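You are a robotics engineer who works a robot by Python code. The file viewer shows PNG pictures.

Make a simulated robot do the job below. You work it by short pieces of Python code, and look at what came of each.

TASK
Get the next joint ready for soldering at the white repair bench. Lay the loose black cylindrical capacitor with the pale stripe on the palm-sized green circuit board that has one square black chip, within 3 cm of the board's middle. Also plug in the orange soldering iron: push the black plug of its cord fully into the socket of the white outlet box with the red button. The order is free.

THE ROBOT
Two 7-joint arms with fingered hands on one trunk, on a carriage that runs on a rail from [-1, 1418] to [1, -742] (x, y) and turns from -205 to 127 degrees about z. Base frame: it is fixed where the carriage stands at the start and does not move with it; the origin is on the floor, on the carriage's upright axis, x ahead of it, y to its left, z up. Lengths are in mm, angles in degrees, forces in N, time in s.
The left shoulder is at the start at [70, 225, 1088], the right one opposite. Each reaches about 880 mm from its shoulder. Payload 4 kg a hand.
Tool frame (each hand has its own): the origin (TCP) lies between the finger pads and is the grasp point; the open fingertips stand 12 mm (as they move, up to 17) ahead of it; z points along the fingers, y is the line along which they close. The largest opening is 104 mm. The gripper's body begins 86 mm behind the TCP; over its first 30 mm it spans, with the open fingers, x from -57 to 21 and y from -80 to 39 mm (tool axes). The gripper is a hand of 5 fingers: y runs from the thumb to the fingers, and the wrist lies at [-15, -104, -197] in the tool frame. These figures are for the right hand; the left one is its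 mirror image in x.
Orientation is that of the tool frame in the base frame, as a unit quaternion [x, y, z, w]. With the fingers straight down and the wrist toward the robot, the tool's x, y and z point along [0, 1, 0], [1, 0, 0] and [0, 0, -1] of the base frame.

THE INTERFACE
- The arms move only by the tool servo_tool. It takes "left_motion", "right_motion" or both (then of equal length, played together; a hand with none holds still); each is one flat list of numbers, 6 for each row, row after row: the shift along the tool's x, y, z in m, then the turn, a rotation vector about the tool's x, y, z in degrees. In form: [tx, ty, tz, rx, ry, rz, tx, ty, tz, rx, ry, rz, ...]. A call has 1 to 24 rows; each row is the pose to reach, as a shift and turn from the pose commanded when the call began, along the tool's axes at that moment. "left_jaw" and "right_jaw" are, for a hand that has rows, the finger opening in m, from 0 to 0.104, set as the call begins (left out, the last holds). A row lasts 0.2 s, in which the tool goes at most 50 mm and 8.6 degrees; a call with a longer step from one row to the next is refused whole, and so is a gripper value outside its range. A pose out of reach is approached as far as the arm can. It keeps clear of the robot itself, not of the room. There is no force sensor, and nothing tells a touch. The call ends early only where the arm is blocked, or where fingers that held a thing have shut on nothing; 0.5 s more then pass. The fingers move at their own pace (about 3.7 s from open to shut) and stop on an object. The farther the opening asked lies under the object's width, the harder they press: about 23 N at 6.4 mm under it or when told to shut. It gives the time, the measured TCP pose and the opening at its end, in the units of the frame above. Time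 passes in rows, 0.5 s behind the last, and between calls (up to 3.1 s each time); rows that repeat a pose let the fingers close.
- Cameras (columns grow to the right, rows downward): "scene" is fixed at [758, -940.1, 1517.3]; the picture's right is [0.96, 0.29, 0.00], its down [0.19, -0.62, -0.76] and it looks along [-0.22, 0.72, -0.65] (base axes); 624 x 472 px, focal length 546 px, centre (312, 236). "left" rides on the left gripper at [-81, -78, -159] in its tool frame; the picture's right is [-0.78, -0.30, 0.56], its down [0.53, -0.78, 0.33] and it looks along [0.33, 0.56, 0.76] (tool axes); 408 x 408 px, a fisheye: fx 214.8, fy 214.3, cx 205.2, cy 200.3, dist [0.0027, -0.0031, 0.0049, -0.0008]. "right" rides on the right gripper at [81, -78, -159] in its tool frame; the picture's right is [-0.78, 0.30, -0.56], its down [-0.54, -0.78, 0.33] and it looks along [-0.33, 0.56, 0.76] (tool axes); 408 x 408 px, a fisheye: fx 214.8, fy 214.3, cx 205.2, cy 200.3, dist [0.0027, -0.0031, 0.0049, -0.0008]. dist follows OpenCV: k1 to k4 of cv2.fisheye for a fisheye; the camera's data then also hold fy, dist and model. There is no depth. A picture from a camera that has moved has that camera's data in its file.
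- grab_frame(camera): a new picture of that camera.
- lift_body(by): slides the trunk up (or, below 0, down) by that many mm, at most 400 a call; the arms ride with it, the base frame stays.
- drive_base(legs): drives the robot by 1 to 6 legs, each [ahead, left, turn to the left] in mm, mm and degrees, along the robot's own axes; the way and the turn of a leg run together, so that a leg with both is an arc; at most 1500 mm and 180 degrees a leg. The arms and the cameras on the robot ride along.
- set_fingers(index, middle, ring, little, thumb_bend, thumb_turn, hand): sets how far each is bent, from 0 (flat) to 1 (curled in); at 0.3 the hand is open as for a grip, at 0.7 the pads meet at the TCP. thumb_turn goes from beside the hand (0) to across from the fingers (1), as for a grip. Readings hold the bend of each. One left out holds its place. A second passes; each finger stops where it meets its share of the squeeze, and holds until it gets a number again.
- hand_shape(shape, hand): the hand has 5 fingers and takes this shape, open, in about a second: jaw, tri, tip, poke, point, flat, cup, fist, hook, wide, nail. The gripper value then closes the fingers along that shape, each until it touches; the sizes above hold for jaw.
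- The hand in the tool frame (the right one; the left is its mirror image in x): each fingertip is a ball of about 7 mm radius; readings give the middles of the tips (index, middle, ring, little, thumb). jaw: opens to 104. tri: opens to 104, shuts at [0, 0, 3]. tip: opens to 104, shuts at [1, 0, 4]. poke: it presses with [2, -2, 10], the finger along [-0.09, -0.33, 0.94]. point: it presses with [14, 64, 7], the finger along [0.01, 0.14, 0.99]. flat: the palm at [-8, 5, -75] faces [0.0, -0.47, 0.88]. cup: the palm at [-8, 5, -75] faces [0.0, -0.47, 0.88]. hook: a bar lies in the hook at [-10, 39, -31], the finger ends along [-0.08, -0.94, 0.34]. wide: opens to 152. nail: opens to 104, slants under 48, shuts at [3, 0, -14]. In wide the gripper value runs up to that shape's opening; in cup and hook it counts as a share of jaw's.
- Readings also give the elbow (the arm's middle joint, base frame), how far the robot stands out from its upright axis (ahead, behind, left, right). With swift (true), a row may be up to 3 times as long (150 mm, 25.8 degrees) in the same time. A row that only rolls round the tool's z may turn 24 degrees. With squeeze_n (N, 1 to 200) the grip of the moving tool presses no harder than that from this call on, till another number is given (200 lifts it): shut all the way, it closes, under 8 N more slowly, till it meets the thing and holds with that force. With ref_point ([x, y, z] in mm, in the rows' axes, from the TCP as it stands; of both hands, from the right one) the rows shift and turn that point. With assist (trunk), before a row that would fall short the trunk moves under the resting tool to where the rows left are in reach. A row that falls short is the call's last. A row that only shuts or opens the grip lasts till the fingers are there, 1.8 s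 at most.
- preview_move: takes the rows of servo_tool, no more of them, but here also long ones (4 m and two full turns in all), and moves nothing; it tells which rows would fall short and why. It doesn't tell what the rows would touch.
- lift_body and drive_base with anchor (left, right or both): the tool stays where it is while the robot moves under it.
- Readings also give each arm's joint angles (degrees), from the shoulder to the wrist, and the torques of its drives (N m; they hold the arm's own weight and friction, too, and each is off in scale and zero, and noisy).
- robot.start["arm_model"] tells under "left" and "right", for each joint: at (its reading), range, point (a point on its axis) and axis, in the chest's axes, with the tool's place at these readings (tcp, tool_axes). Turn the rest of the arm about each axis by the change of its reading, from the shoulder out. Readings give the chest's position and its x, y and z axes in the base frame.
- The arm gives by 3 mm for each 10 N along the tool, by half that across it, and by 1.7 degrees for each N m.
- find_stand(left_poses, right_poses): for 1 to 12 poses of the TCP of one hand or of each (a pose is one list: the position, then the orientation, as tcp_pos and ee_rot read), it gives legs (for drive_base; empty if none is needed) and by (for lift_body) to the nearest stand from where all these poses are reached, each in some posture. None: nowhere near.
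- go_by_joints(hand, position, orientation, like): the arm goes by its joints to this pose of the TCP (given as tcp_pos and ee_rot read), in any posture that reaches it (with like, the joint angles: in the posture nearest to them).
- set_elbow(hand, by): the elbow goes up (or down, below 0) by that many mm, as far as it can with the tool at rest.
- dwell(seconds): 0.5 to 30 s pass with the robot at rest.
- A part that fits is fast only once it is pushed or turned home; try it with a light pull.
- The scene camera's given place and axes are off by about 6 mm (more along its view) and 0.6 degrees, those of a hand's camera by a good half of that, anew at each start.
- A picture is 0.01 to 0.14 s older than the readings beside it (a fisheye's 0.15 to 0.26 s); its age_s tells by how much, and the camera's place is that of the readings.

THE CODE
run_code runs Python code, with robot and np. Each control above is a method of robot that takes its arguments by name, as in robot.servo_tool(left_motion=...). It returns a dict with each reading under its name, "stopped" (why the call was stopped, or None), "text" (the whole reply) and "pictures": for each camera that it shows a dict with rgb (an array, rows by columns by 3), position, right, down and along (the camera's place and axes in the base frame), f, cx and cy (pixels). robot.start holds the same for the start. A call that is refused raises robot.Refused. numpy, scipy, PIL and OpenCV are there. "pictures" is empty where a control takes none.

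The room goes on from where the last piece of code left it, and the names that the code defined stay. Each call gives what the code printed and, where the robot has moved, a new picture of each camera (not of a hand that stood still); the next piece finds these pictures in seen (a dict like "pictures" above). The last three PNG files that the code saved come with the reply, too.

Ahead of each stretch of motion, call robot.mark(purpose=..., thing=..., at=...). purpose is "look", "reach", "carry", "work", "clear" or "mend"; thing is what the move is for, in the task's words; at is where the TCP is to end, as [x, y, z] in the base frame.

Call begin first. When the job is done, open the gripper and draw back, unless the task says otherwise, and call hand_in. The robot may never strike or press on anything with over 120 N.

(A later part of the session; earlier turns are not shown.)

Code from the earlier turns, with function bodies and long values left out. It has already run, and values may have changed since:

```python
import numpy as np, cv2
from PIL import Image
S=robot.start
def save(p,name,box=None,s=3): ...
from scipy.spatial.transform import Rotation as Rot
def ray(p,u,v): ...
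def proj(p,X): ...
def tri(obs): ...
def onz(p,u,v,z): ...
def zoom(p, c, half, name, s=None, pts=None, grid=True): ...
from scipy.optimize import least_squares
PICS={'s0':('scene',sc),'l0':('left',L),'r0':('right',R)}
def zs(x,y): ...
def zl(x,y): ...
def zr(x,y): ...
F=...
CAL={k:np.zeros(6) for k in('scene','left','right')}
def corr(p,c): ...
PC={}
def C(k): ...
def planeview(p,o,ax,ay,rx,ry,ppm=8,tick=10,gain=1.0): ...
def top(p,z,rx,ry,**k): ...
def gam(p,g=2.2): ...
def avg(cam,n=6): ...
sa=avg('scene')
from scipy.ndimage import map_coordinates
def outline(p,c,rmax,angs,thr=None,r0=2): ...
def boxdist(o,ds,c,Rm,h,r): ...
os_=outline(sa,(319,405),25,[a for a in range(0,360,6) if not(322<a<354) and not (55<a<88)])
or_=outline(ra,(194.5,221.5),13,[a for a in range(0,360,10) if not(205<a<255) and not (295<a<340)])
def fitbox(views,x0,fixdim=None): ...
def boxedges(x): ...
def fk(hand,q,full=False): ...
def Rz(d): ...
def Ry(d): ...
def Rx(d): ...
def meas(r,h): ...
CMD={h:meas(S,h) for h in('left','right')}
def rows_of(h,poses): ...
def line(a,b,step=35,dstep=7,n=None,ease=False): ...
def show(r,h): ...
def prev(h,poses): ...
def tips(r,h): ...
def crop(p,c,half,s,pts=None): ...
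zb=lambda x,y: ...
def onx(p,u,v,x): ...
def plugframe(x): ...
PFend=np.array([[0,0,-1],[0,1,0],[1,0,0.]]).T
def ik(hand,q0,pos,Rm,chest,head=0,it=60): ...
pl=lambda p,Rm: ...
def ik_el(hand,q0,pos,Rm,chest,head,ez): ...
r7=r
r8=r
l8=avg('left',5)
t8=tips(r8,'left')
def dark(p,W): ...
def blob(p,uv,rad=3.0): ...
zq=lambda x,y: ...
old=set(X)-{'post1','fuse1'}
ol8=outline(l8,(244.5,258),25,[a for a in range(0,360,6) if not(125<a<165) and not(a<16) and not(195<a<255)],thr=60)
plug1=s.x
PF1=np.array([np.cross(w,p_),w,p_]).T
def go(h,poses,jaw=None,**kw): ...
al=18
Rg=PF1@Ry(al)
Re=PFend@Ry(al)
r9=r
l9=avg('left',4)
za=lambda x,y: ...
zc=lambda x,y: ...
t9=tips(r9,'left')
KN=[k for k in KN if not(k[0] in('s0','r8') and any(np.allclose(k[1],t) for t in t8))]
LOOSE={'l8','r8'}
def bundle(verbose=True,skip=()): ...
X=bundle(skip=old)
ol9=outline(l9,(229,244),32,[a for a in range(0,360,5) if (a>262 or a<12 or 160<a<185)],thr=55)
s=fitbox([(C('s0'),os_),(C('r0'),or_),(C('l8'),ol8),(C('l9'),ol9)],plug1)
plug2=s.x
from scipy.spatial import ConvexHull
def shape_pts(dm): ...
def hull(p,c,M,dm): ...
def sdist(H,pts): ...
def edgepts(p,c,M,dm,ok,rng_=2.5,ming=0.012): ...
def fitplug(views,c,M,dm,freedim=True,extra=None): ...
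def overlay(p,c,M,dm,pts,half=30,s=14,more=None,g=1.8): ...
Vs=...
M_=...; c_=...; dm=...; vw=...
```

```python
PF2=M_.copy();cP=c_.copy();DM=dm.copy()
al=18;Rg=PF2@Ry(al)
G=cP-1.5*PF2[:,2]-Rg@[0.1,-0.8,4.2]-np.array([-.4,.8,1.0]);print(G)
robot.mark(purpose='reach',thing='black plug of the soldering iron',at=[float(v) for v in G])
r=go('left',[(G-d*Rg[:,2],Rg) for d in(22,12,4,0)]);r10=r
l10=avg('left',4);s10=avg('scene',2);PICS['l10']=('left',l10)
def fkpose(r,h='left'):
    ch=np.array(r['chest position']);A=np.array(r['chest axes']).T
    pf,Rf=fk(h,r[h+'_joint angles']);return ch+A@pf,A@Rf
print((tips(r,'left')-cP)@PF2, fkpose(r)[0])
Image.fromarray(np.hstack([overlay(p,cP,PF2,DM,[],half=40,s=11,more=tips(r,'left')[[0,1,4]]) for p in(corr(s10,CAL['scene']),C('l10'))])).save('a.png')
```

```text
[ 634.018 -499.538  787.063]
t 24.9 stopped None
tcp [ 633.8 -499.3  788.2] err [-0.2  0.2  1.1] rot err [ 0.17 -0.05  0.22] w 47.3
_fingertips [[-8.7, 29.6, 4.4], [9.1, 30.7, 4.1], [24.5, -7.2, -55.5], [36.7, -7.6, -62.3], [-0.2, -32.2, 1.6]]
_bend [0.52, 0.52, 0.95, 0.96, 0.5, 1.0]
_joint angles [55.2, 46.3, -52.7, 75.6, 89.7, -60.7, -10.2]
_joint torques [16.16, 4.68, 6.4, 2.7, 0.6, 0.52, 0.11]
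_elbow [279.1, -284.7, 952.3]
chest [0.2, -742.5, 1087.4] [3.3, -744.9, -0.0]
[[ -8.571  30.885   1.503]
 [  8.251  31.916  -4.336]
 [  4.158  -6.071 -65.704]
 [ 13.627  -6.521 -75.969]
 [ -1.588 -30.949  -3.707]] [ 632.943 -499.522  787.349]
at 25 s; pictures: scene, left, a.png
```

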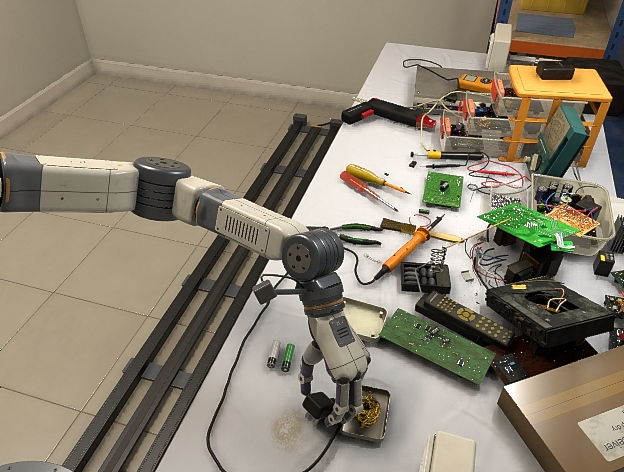

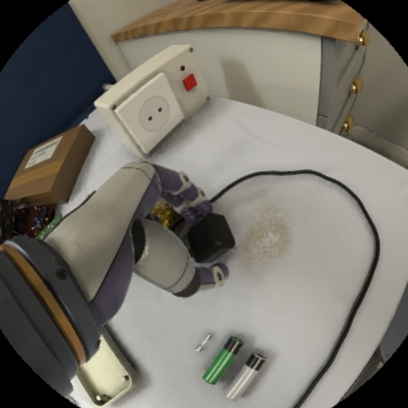

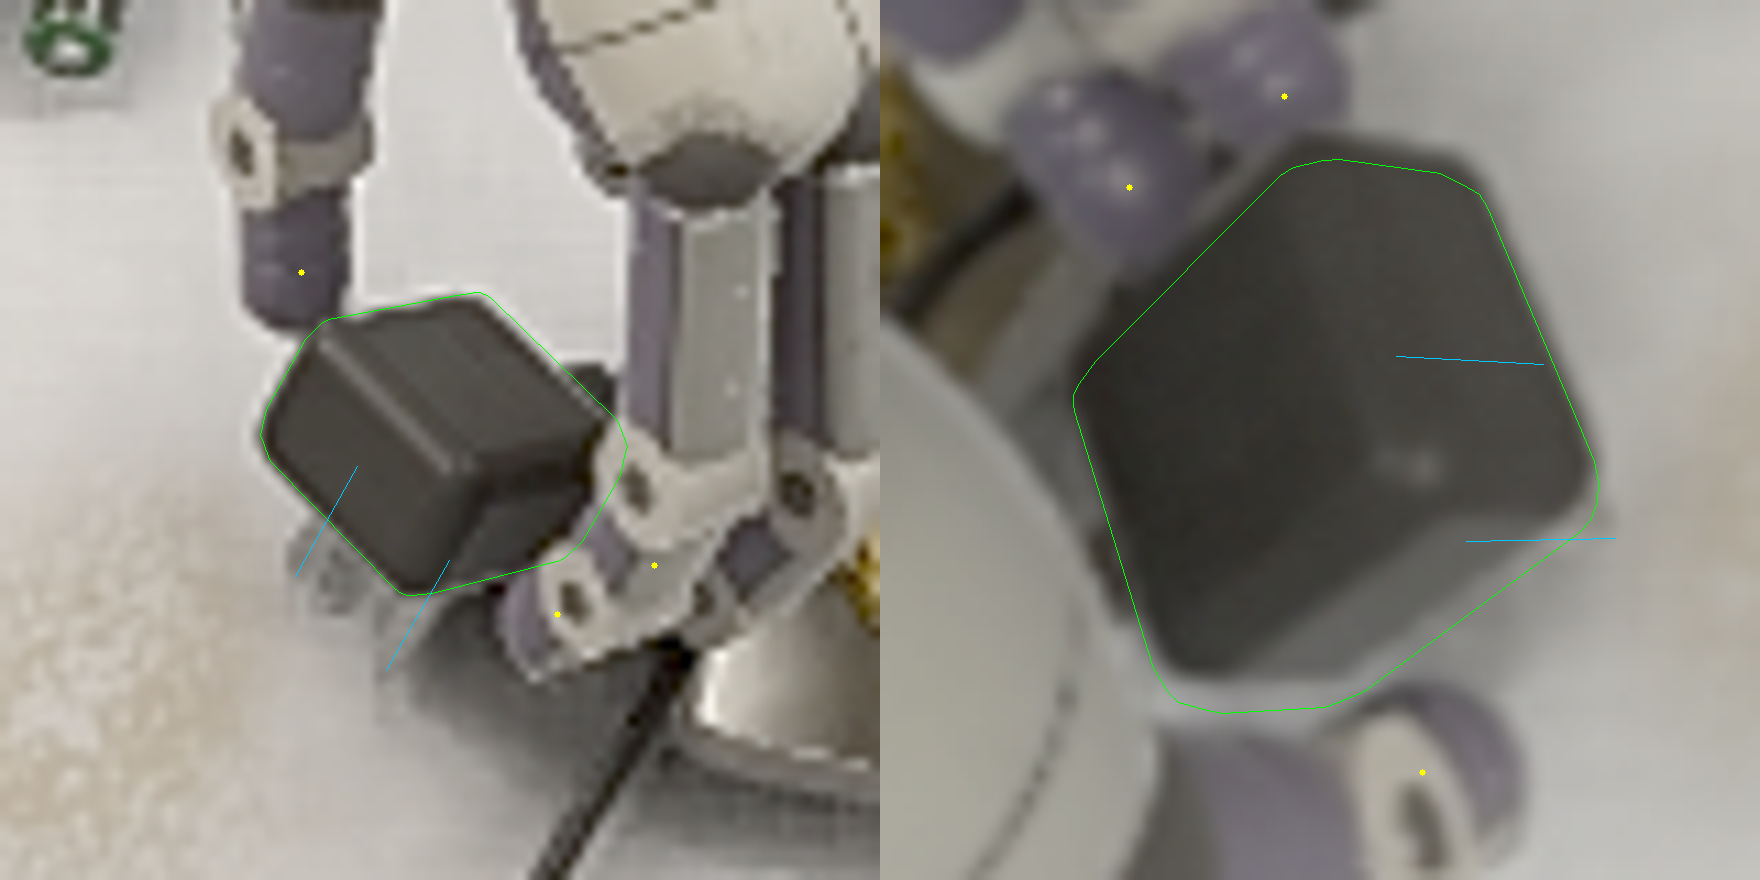

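```python
offs=[];rots=[]
for k,rr_ in(('l8',r8),('l9',r9),('l7',r7),('l0',S),('l10',r10)):
    p,Rm=meas(rr_,'left');q=PICS[k][1];offs.append(Rm.T@(q['position']-p));rots.append(Rm.T@np.array([q['right'],q['down'],q['along']]).T)
    pf,Rf=fkpose(rr_);print(k,offs[-1],Rf.T@(q['position']-pf))
CO=np.array([-81.3,-78.1,-158.8]);CR=Rot.from_matrix(rots).mean().as_matrix()
def intool(p):
    q=dict(p);q['position']=CO;q['right'],q['down'],q['along']=CR.T;return corr(q,CAL['left'])
def autofeat(k,names,rad=4):
    for n in names:
        uv=proj(C(k),X[n]);F[n][k]=blob(PICS[k][1],blob(PICS[k][1],uv,rad+1.5),rad);print(n,np.round(np.array(F[n][k])-uv,1),end=';')
autofeat('l10',['hL','hR','lamp','scr3','scr1'])
T10=intool(l10);ct,Mt=Rg.T@(cP-meas(r10,'left')[0]),Ry(-al)
print('\nexpected',ct)
ok=lambda a:not(148<a<170 or 200<a<262 or 12<a<28)
for it in range(2):
    e=edgepts(T10,ct,Mt,DM,ok,3.5);c0=ct
    ct,Mt,d_=fitplug([(T10,e)],ct,Mt,DM,freedim=True,extra=lambda c,M:(c-Rg.T@(cP-meas(r10,'left')[0]))/1.0)
print(ct,d_,np.degrees(Rot.from_matrix(Mt).as_rotvec()))
Image.fromarray(overlay(T10,ct,Mt,d_,e,half=45,s=11,more=np.array(r10['left_fingertips'])[[0,1,4]])).save('a.png')
print((np.array(r10['left_fingertips'])-ct)@Mt)
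```

```text
l8 [ -82.056  -78.298 -157.392] [ -82.059  -79.365 -158.792]
l9 [ -81.898  -78.714 -159.906] [ -80.954  -78.306 -159.248]
l7 [ -82.01   -77.964 -159.105] [ -82.379  -79.395 -160.297]
l0 [ -81.8  -77.7 -158.4] [ -81.329  -77.551 -159.02 ]
l10 [ -81.851  -78.254 -158.476] [ -81.599  -77.573 -159.485]
hL [-0.5 -2.8];hR [-0.5 -2.7];lamp [-0.  -2.3];scr3 [ 0.4 -3. ];scr1 [ 0.5 -1.9];
expected [ 0.044 -1.249  5.632]
rms px 0.87 sd [0.52 0.51 1.02 0.76 1.01 0.39 0.48 0.37 1.12 0.47 0.76]
rms px 0.49 sd [0.52 0.51 1.03 0.85 1.15 0.42 0.52 0.4  1.17 0.54 0.77]
[0.113 1.    5.047] [39.826 35.617 25.777  5.272  6.558] [  0.562 -15.823   0.579]
[[ -8.408  28.692   1.464]
 [  8.644  29.587  -3.69 ]
 [  6.879  -8.978 -64.807]
 [ 16.758  -9.572 -74.671]
 [ -1.528 -33.222  -2.863]]
at 25 s; pictures: a.png
```

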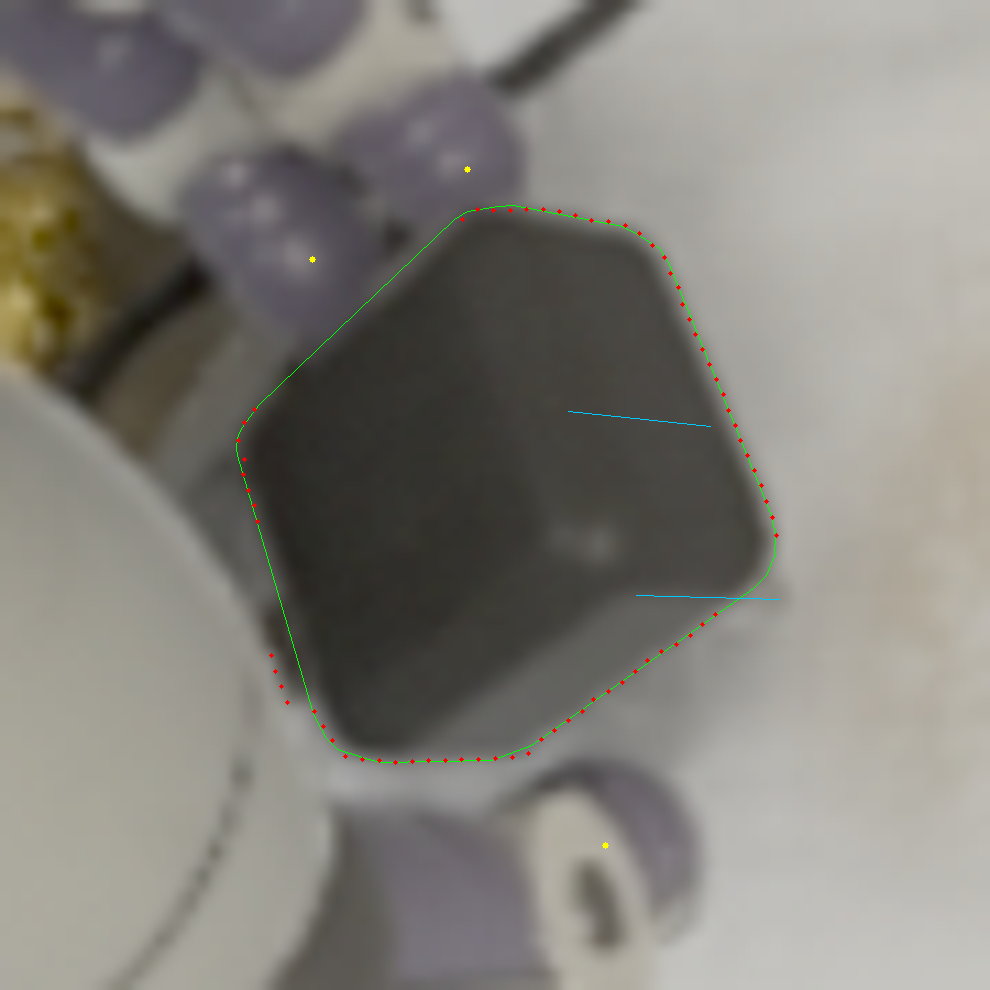

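```python
r=go('left',[(G+1.0*Rg[:,1],Rg)]*1,jaw=0,squeeze_n=30)
if r['left_gripper_width']>36:r=robot.dwell(seconds=0.8);LAST=r;show(r,'left')
r11=r
l11=avg('left',4);s11=avg('scene',2);PICS['l11']=('left',l11)
Image.fromarray(np.hstack([overlay(corr(s11,CAL['scene']),cP,PF2,DM,[],half=40,s=11,more=tips(r,'left')[[0,1,4]]),overlay(intool(l11),ct,Mt,d_,[],half=40,s=11,more=np.array(r['left_fingertips'])[[0,1,4]])])).save('a.png')
```

```text
t 25.7 stopped None
tcp [ 635.  -500.4  787.7] err [ 0.1 -0.3  0.6] rot err [ 0.12 -0.23  0.09] w 35.1
_fingertips [[-8.3, 22.4, 4.0], [9.3, 22.5, 3.5], [24.5, -7.2, -55.5], [36.7, -7.6, -62.3], [0.4, -26.2, 3.3]]
_bend [0.58, 0.58, 0.95, 0.96, 0.55, 1.0]
_joint angles [55.3, 46.1, -52.6, 75.3, 89.7, -60.8, -10.3]
_joint torques [17.28, 4.1, 6.24, 2.54, 0.62, 0.53, 0.15]
_elbow [279.0, -284.3, 957.3]
chest [0.4, -742.5, 1087.4] [3.3, -744.9, -0.0]
at 26 s; pictures: scene, left, a.png
```

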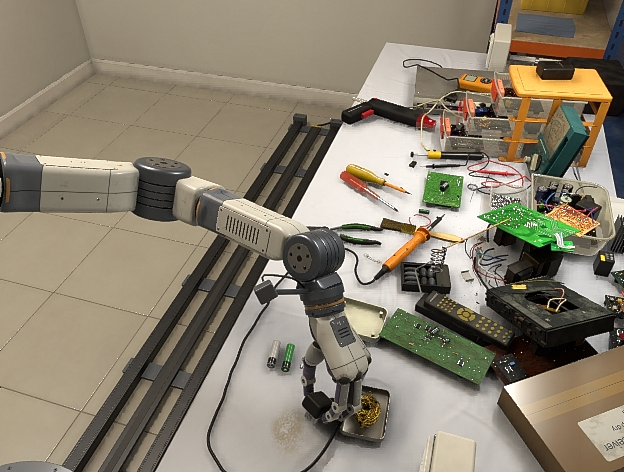

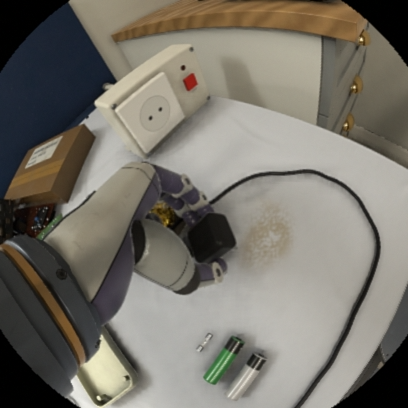

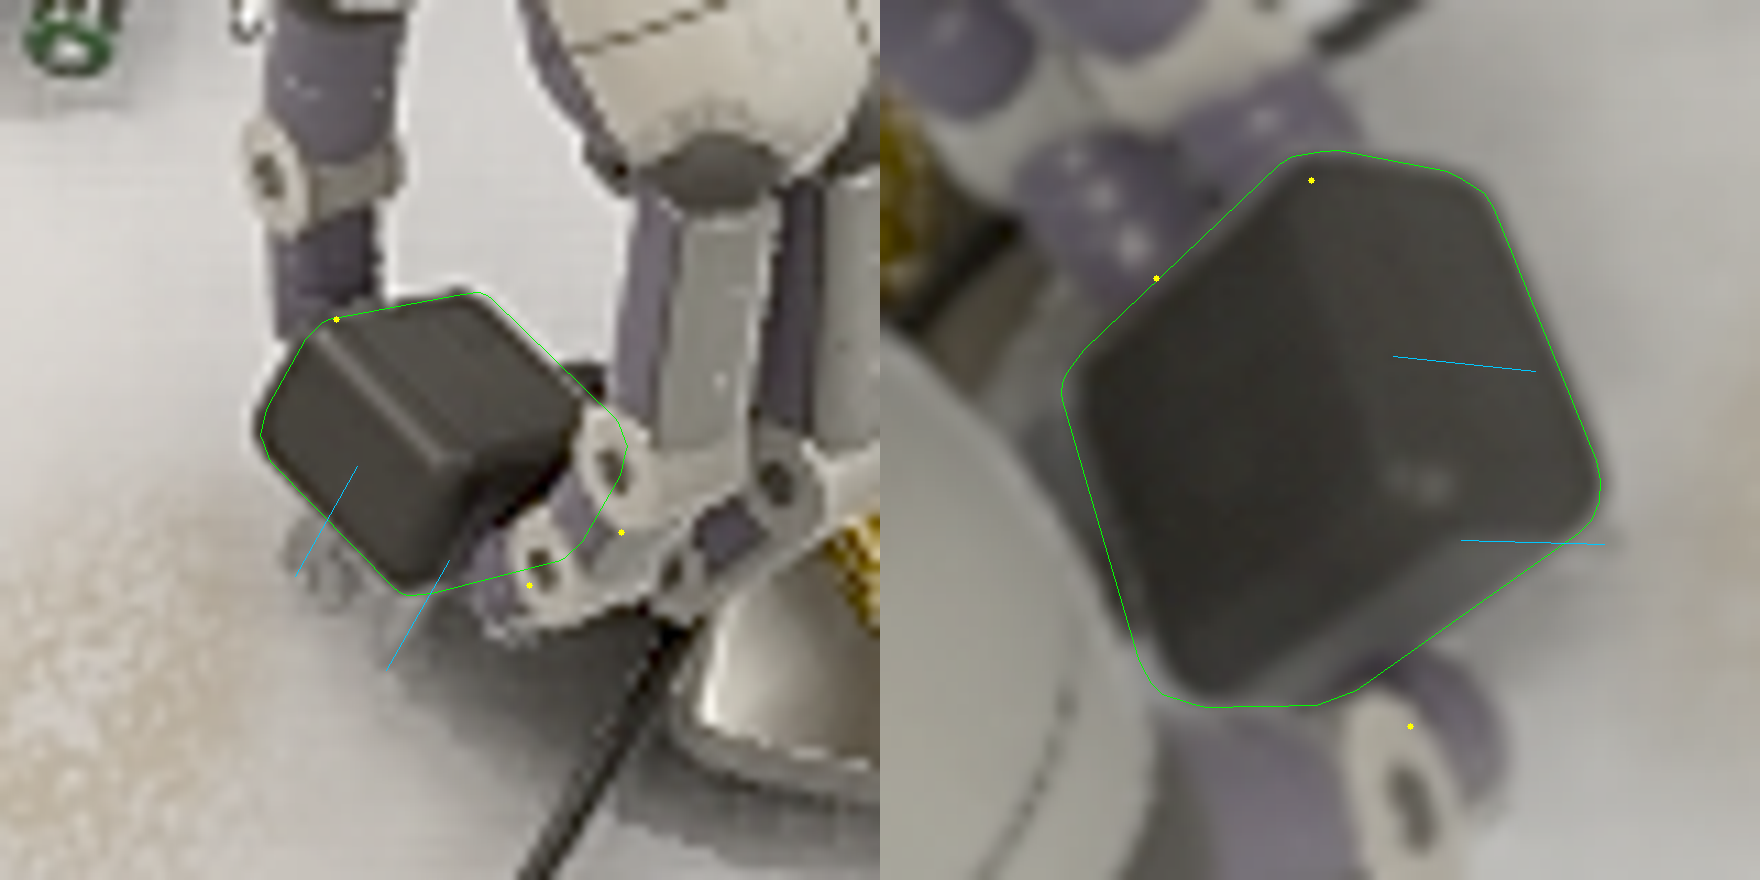

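```python
Re=PFend@Ry(16.5)
for P_ in([725,-560,835],[735,-570,825],[745,-586,816]):print(proj(C('s0'),np.array(P_)+np.array([[35,-9.5,0],[35,9.5,0],[17,-17,20]])).round())
robot.mark(purpose='carry',thing='black plug of the soldering iron',at=[750,-586,817])
g0=CMD['left'][0]
rv=Rot.from_matrix(Rg.T@Re).as_rotvec();print(np.degrees(np.linalg.norm(rv)))
Rt=lambda t:Rg@Rot.from_rotvec(rv*t).as_matrix()
r=go('left',[(g0+[0,0,.3],Rg),(g0+[0,0,2],Rg),(g0+[-1,0,9],Rg),(g0+[-3,-2,22],Rg),(g0+[-5,-6,38],Rt(.01)),(g0+[-5,-12,52],Rt(.04))]);r12=r
l12=avg('left',4);s12=avg('scene',2);PICS['l12']=('left',l12)
p,Rm=fkpose(r)
Image.fromarray(np.hstack([overlay(corr(s12,CAL['scene']),p+Rm@ct,Rm@Mt,DM,[],half=40,s=11,more=tips(r,'left')[[0,1,4]]),overlay(intool(l12),ct,Mt,d_,[],half=40,s=11,more=np.array(r['left_fingertips'])[[0,1,4]])])).save('a.png')
```

```text
[[400. 454.]
 [402. 441.]
 [386. 447.]]
[[405. 467.]
 [408. 453.]
 [392. 461.]]
[[410. 484.]
 [413. 470.]
 [396. 478.]]
128.64210083284183
t 27.3 stopped None
tcp [ 629.7 -512.7  839.9] err [-0.2 -0.6  0.8] rot err [ 0.12  0.19 -0.1 ] w 26.7
_fingertips [[-8.9, 20.3, 4.2], [9.2, 20.9, 3.8], [24.3, -7.3, -63.3], [36.5, -6.5, -69.4], [0.3, -24.5, 2.3]]
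_bend [0.59, 0.6, 1.0, 1.0, 0.57, 1.0]
_joint angles [58.1, 49.4, -52.6, 83.1, 88.5, -60.3, 0.7]
_joint torques [17.04, 4.86, 6.95, 2.55, 0.49, 0.79, 0.17]
_elbow [274.4, -269.6, 976.1]
chest [0.2, -742.3, 1087.6] [3.3, -744.9, -0.0]
at 27 s; pictures: scene, left, a.png
```

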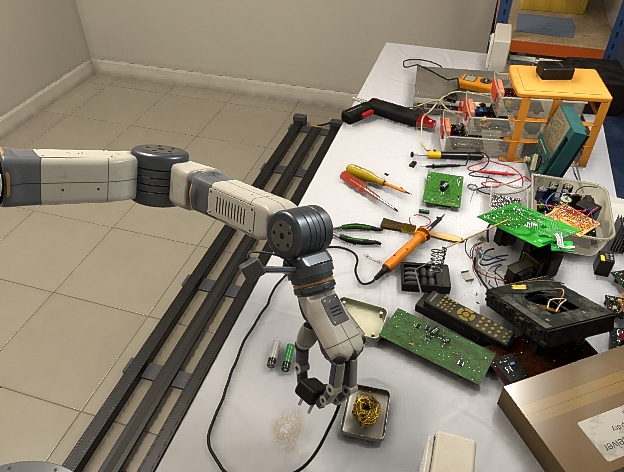

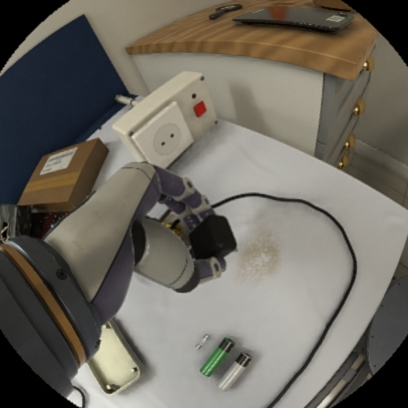

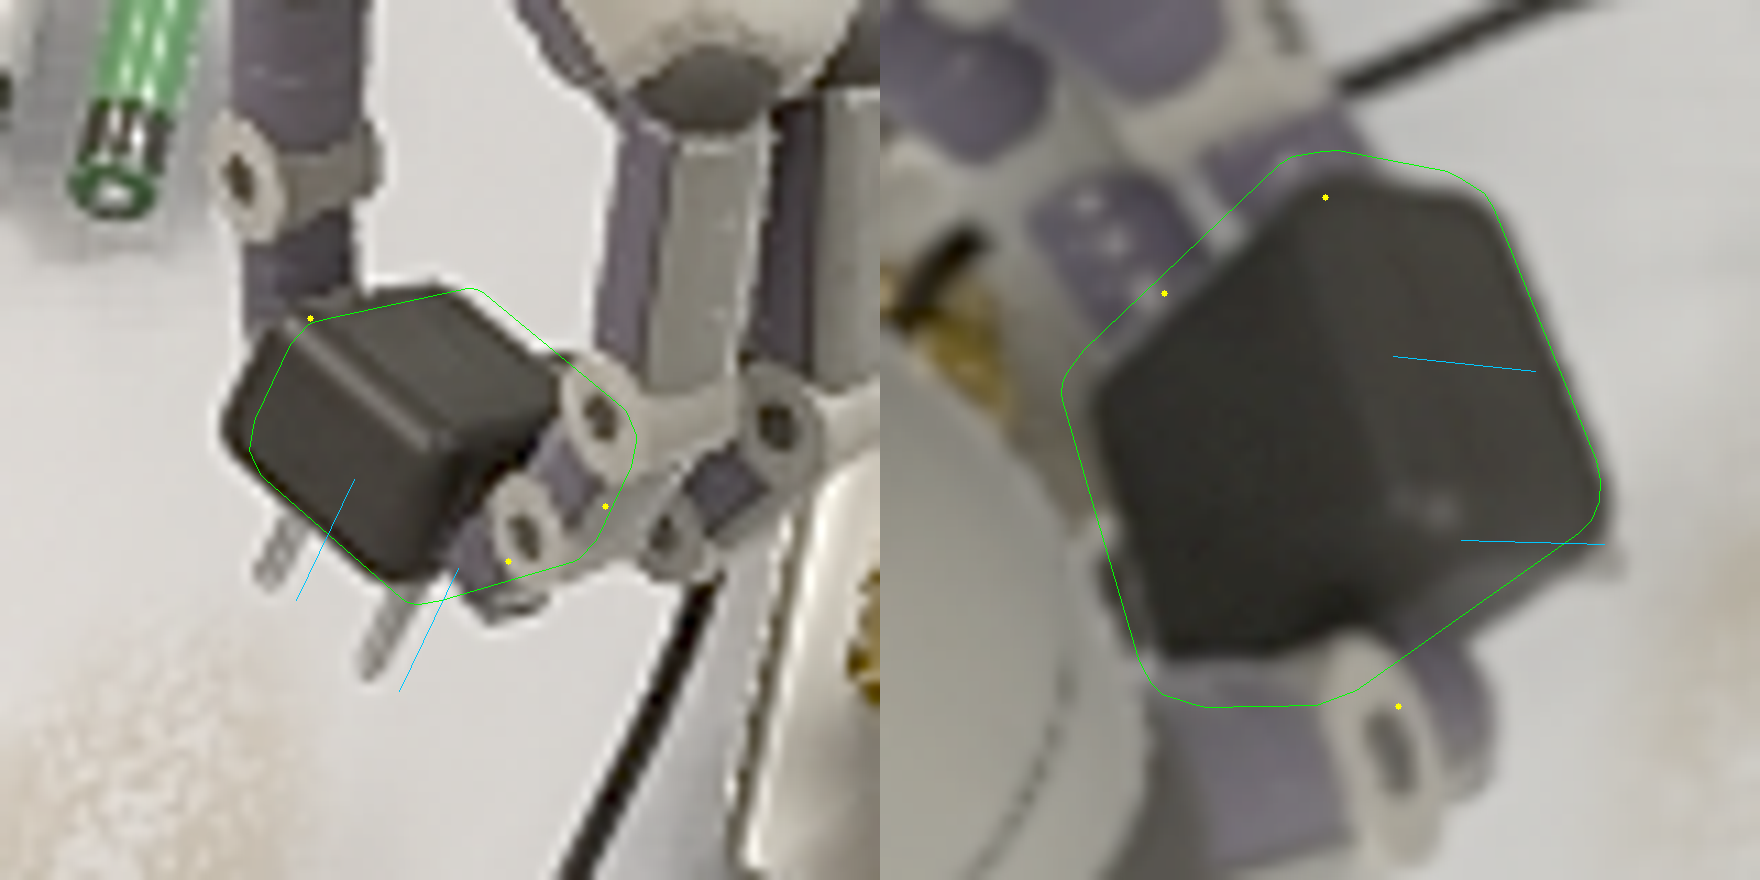

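```python
a=CMD['left'][0];b=np.array([724,-566,830.]);cpt=np.array([635,-560,862.])
n=18;pp=[]
for i in range(1,n+1):
    t=i/n;t=0.7*t+0.3*(3*t*t-2*t**3)
    pp.append(((1-t)**2*a+2*t*(1-t)*cpt+t*t*b,Rt(.04+.96*t)))
txt=robot.preview_move(left_motion=rows_of('left',pp+[([780,-586,816],Re)]))['text'];print(txt)
if 'every row' in txt:
    r=go('left',pp);r13=r
    l13=avg('left',4);s13=avg('scene',3);PICS['l13']=('left',l13)
    p,Rm=fkpose(r)
    Image.fromarray(np.hstack([overlay(corr(s13,CAL['scene']),p+Rm@ct,Rm@Mt,DM,[],half=40,s=11,more=tips(r,'left')[[0,1,4]]),overlay(intool(l13),ct,Mt,d_,[],half=40,s=11,more=np.array(r['left_fingertips'])[[0,1,4]])])).save('a.png')
    zoom(l13,(204,204),204,'b.png',s=3,pts=proj(C('l13'),np.array([X[n] for n in X])))
    rr13=avg('right',3);zoom(rr13,(60,100),60,'c.png',s=9)
```

```text
every row is in reach
left fingertips at the last pose, as now bent (base frame): [[786.0, -565.0, 823.0], [781.0, -564.0, 806.0], [712.0, -592.0, 810.0], [702.0, -591.0, 800.0], [783.0, -609.0, 815.0]]
t 31.5 stopped None
tcp [ 724.5 -567.   829.3] err [ 0.5 -1.  -0.7] rot err [ 0.16  0.01 -0.02] w 26.6
_fingertips [[-8.9, 20.3, 4.2], [9.2, 20.9, 3.8], [25.1, -4.2, -66.9], [37.2, -5.8, -69.7], [1.4, -23.7, 2.6]]
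_bend [0.6, 0.6, 1.0, 1.0, 0.57, 1.0]
_joint angles [30.3, 1.8, -30.0, 80.3, -54.2, -73.6, 148.8]
_joint torques [15.88, -1.46, 1.38, 6.5, -0.76, 0.44, 0.01]
_elbow [255.4, -516.6, 802.4]
chest [0.3, -742.3, 1087.8] [3.3, -744.9, -0.0]
b.png origin 0 0 scale 3
c.png origin 0 40 scale 9
at 31 s; pictures: scene, left, a.png, b.png, c.png
```

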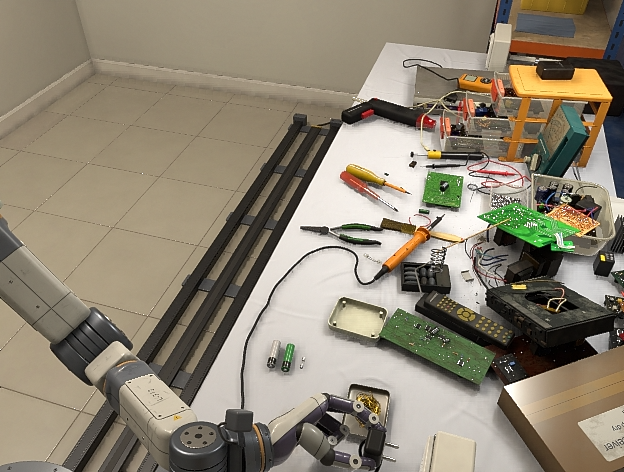

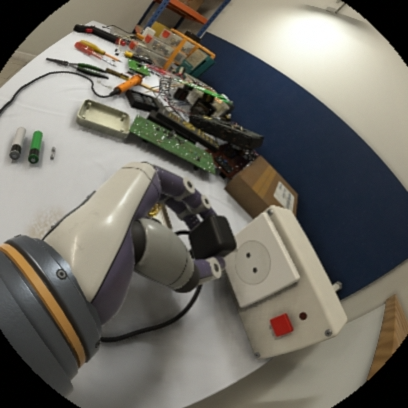

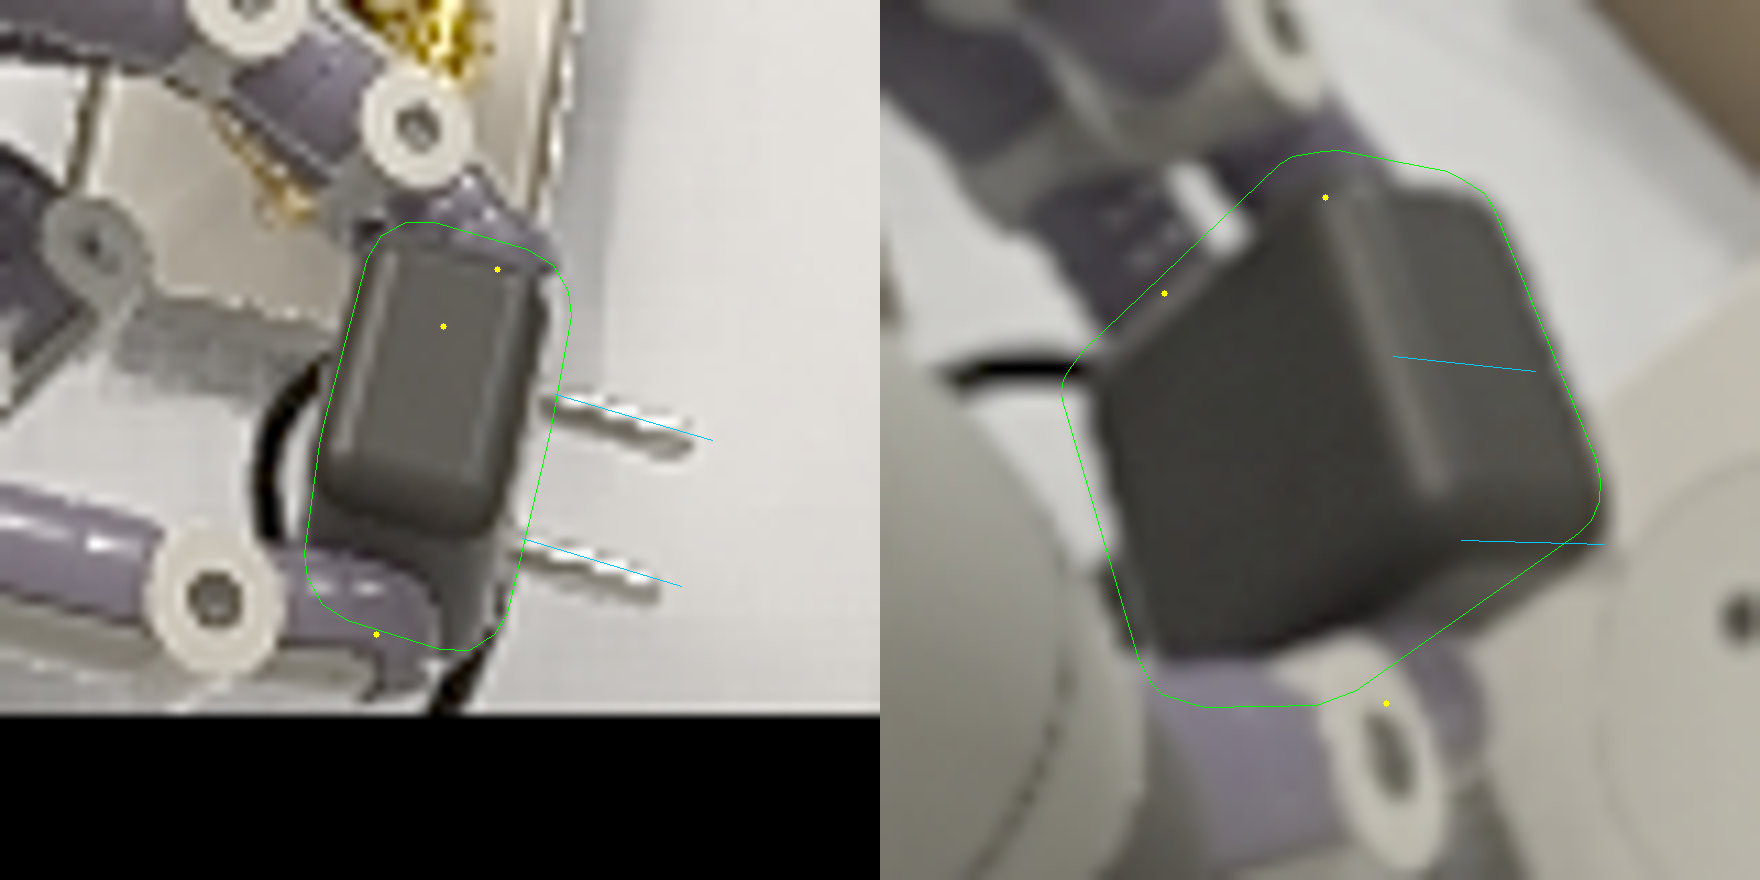

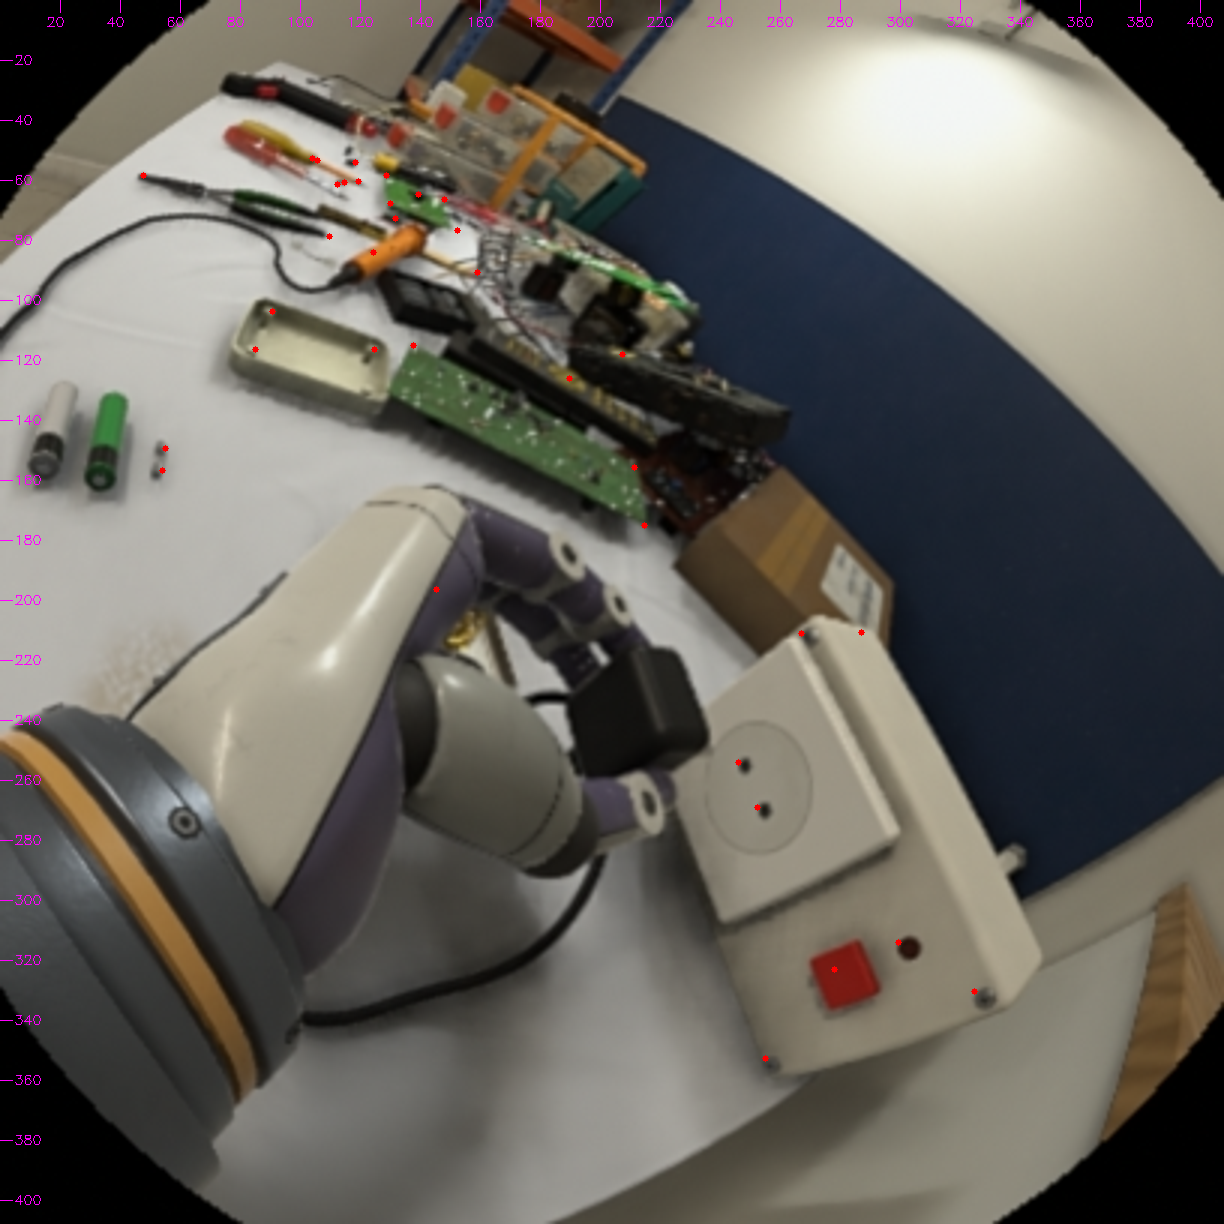

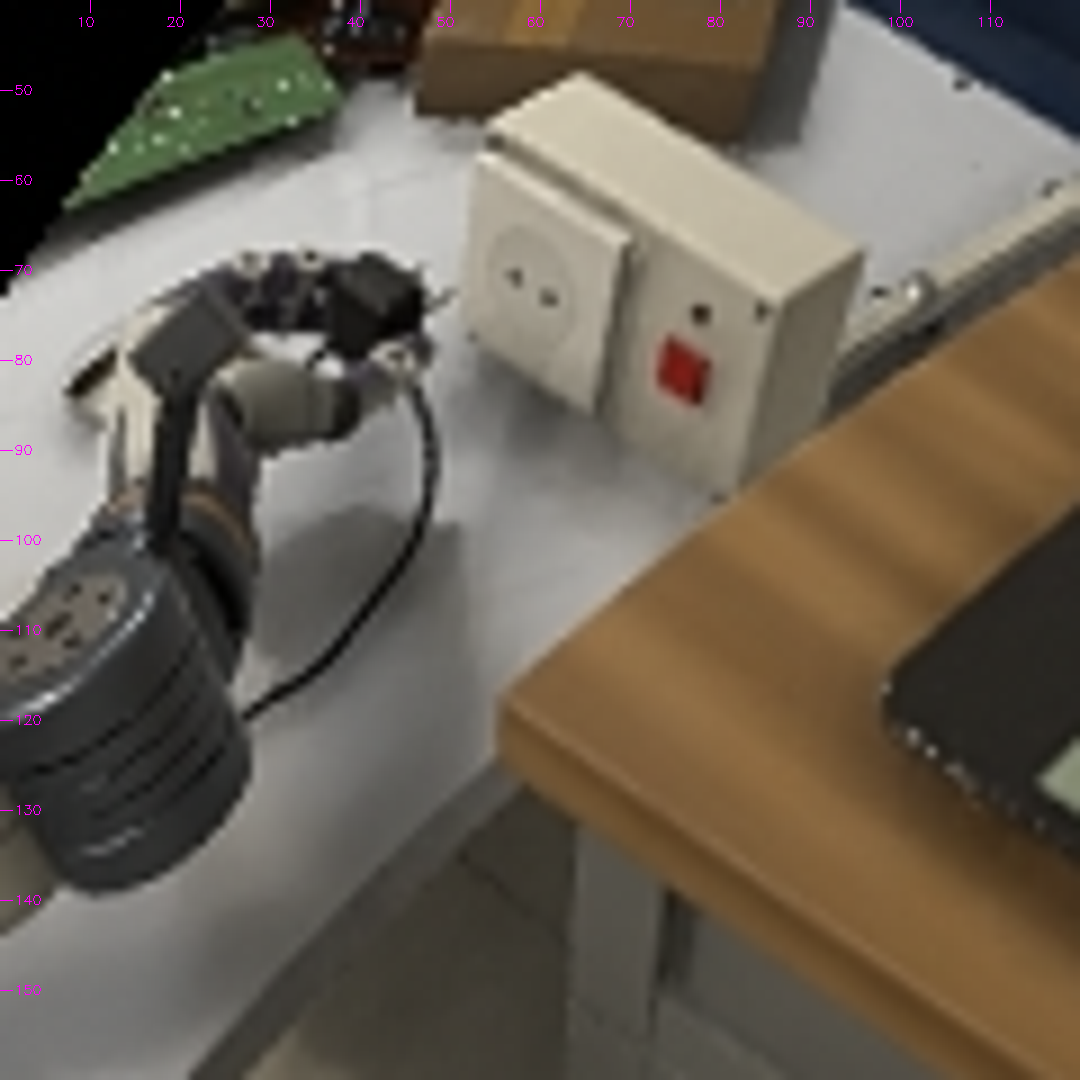

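```python
PICS['r13']=('right',rr13)
zoom(l13,(285,285),85,'a.png',s=8)
zoom(l13,(120,110),115,'b.png',s=6)
zoom(l12,(170,120),62,'c.png',s=9,pts=proj(C('l12'),np.array([X[n] for n in X])))
```

```text
a.png origin 200 200 scale 8
b.png origin 5 -5 scale 6
c.png origin 108 58 scale 9
at 31 s; pictures: a.png, b.png, c.png
```

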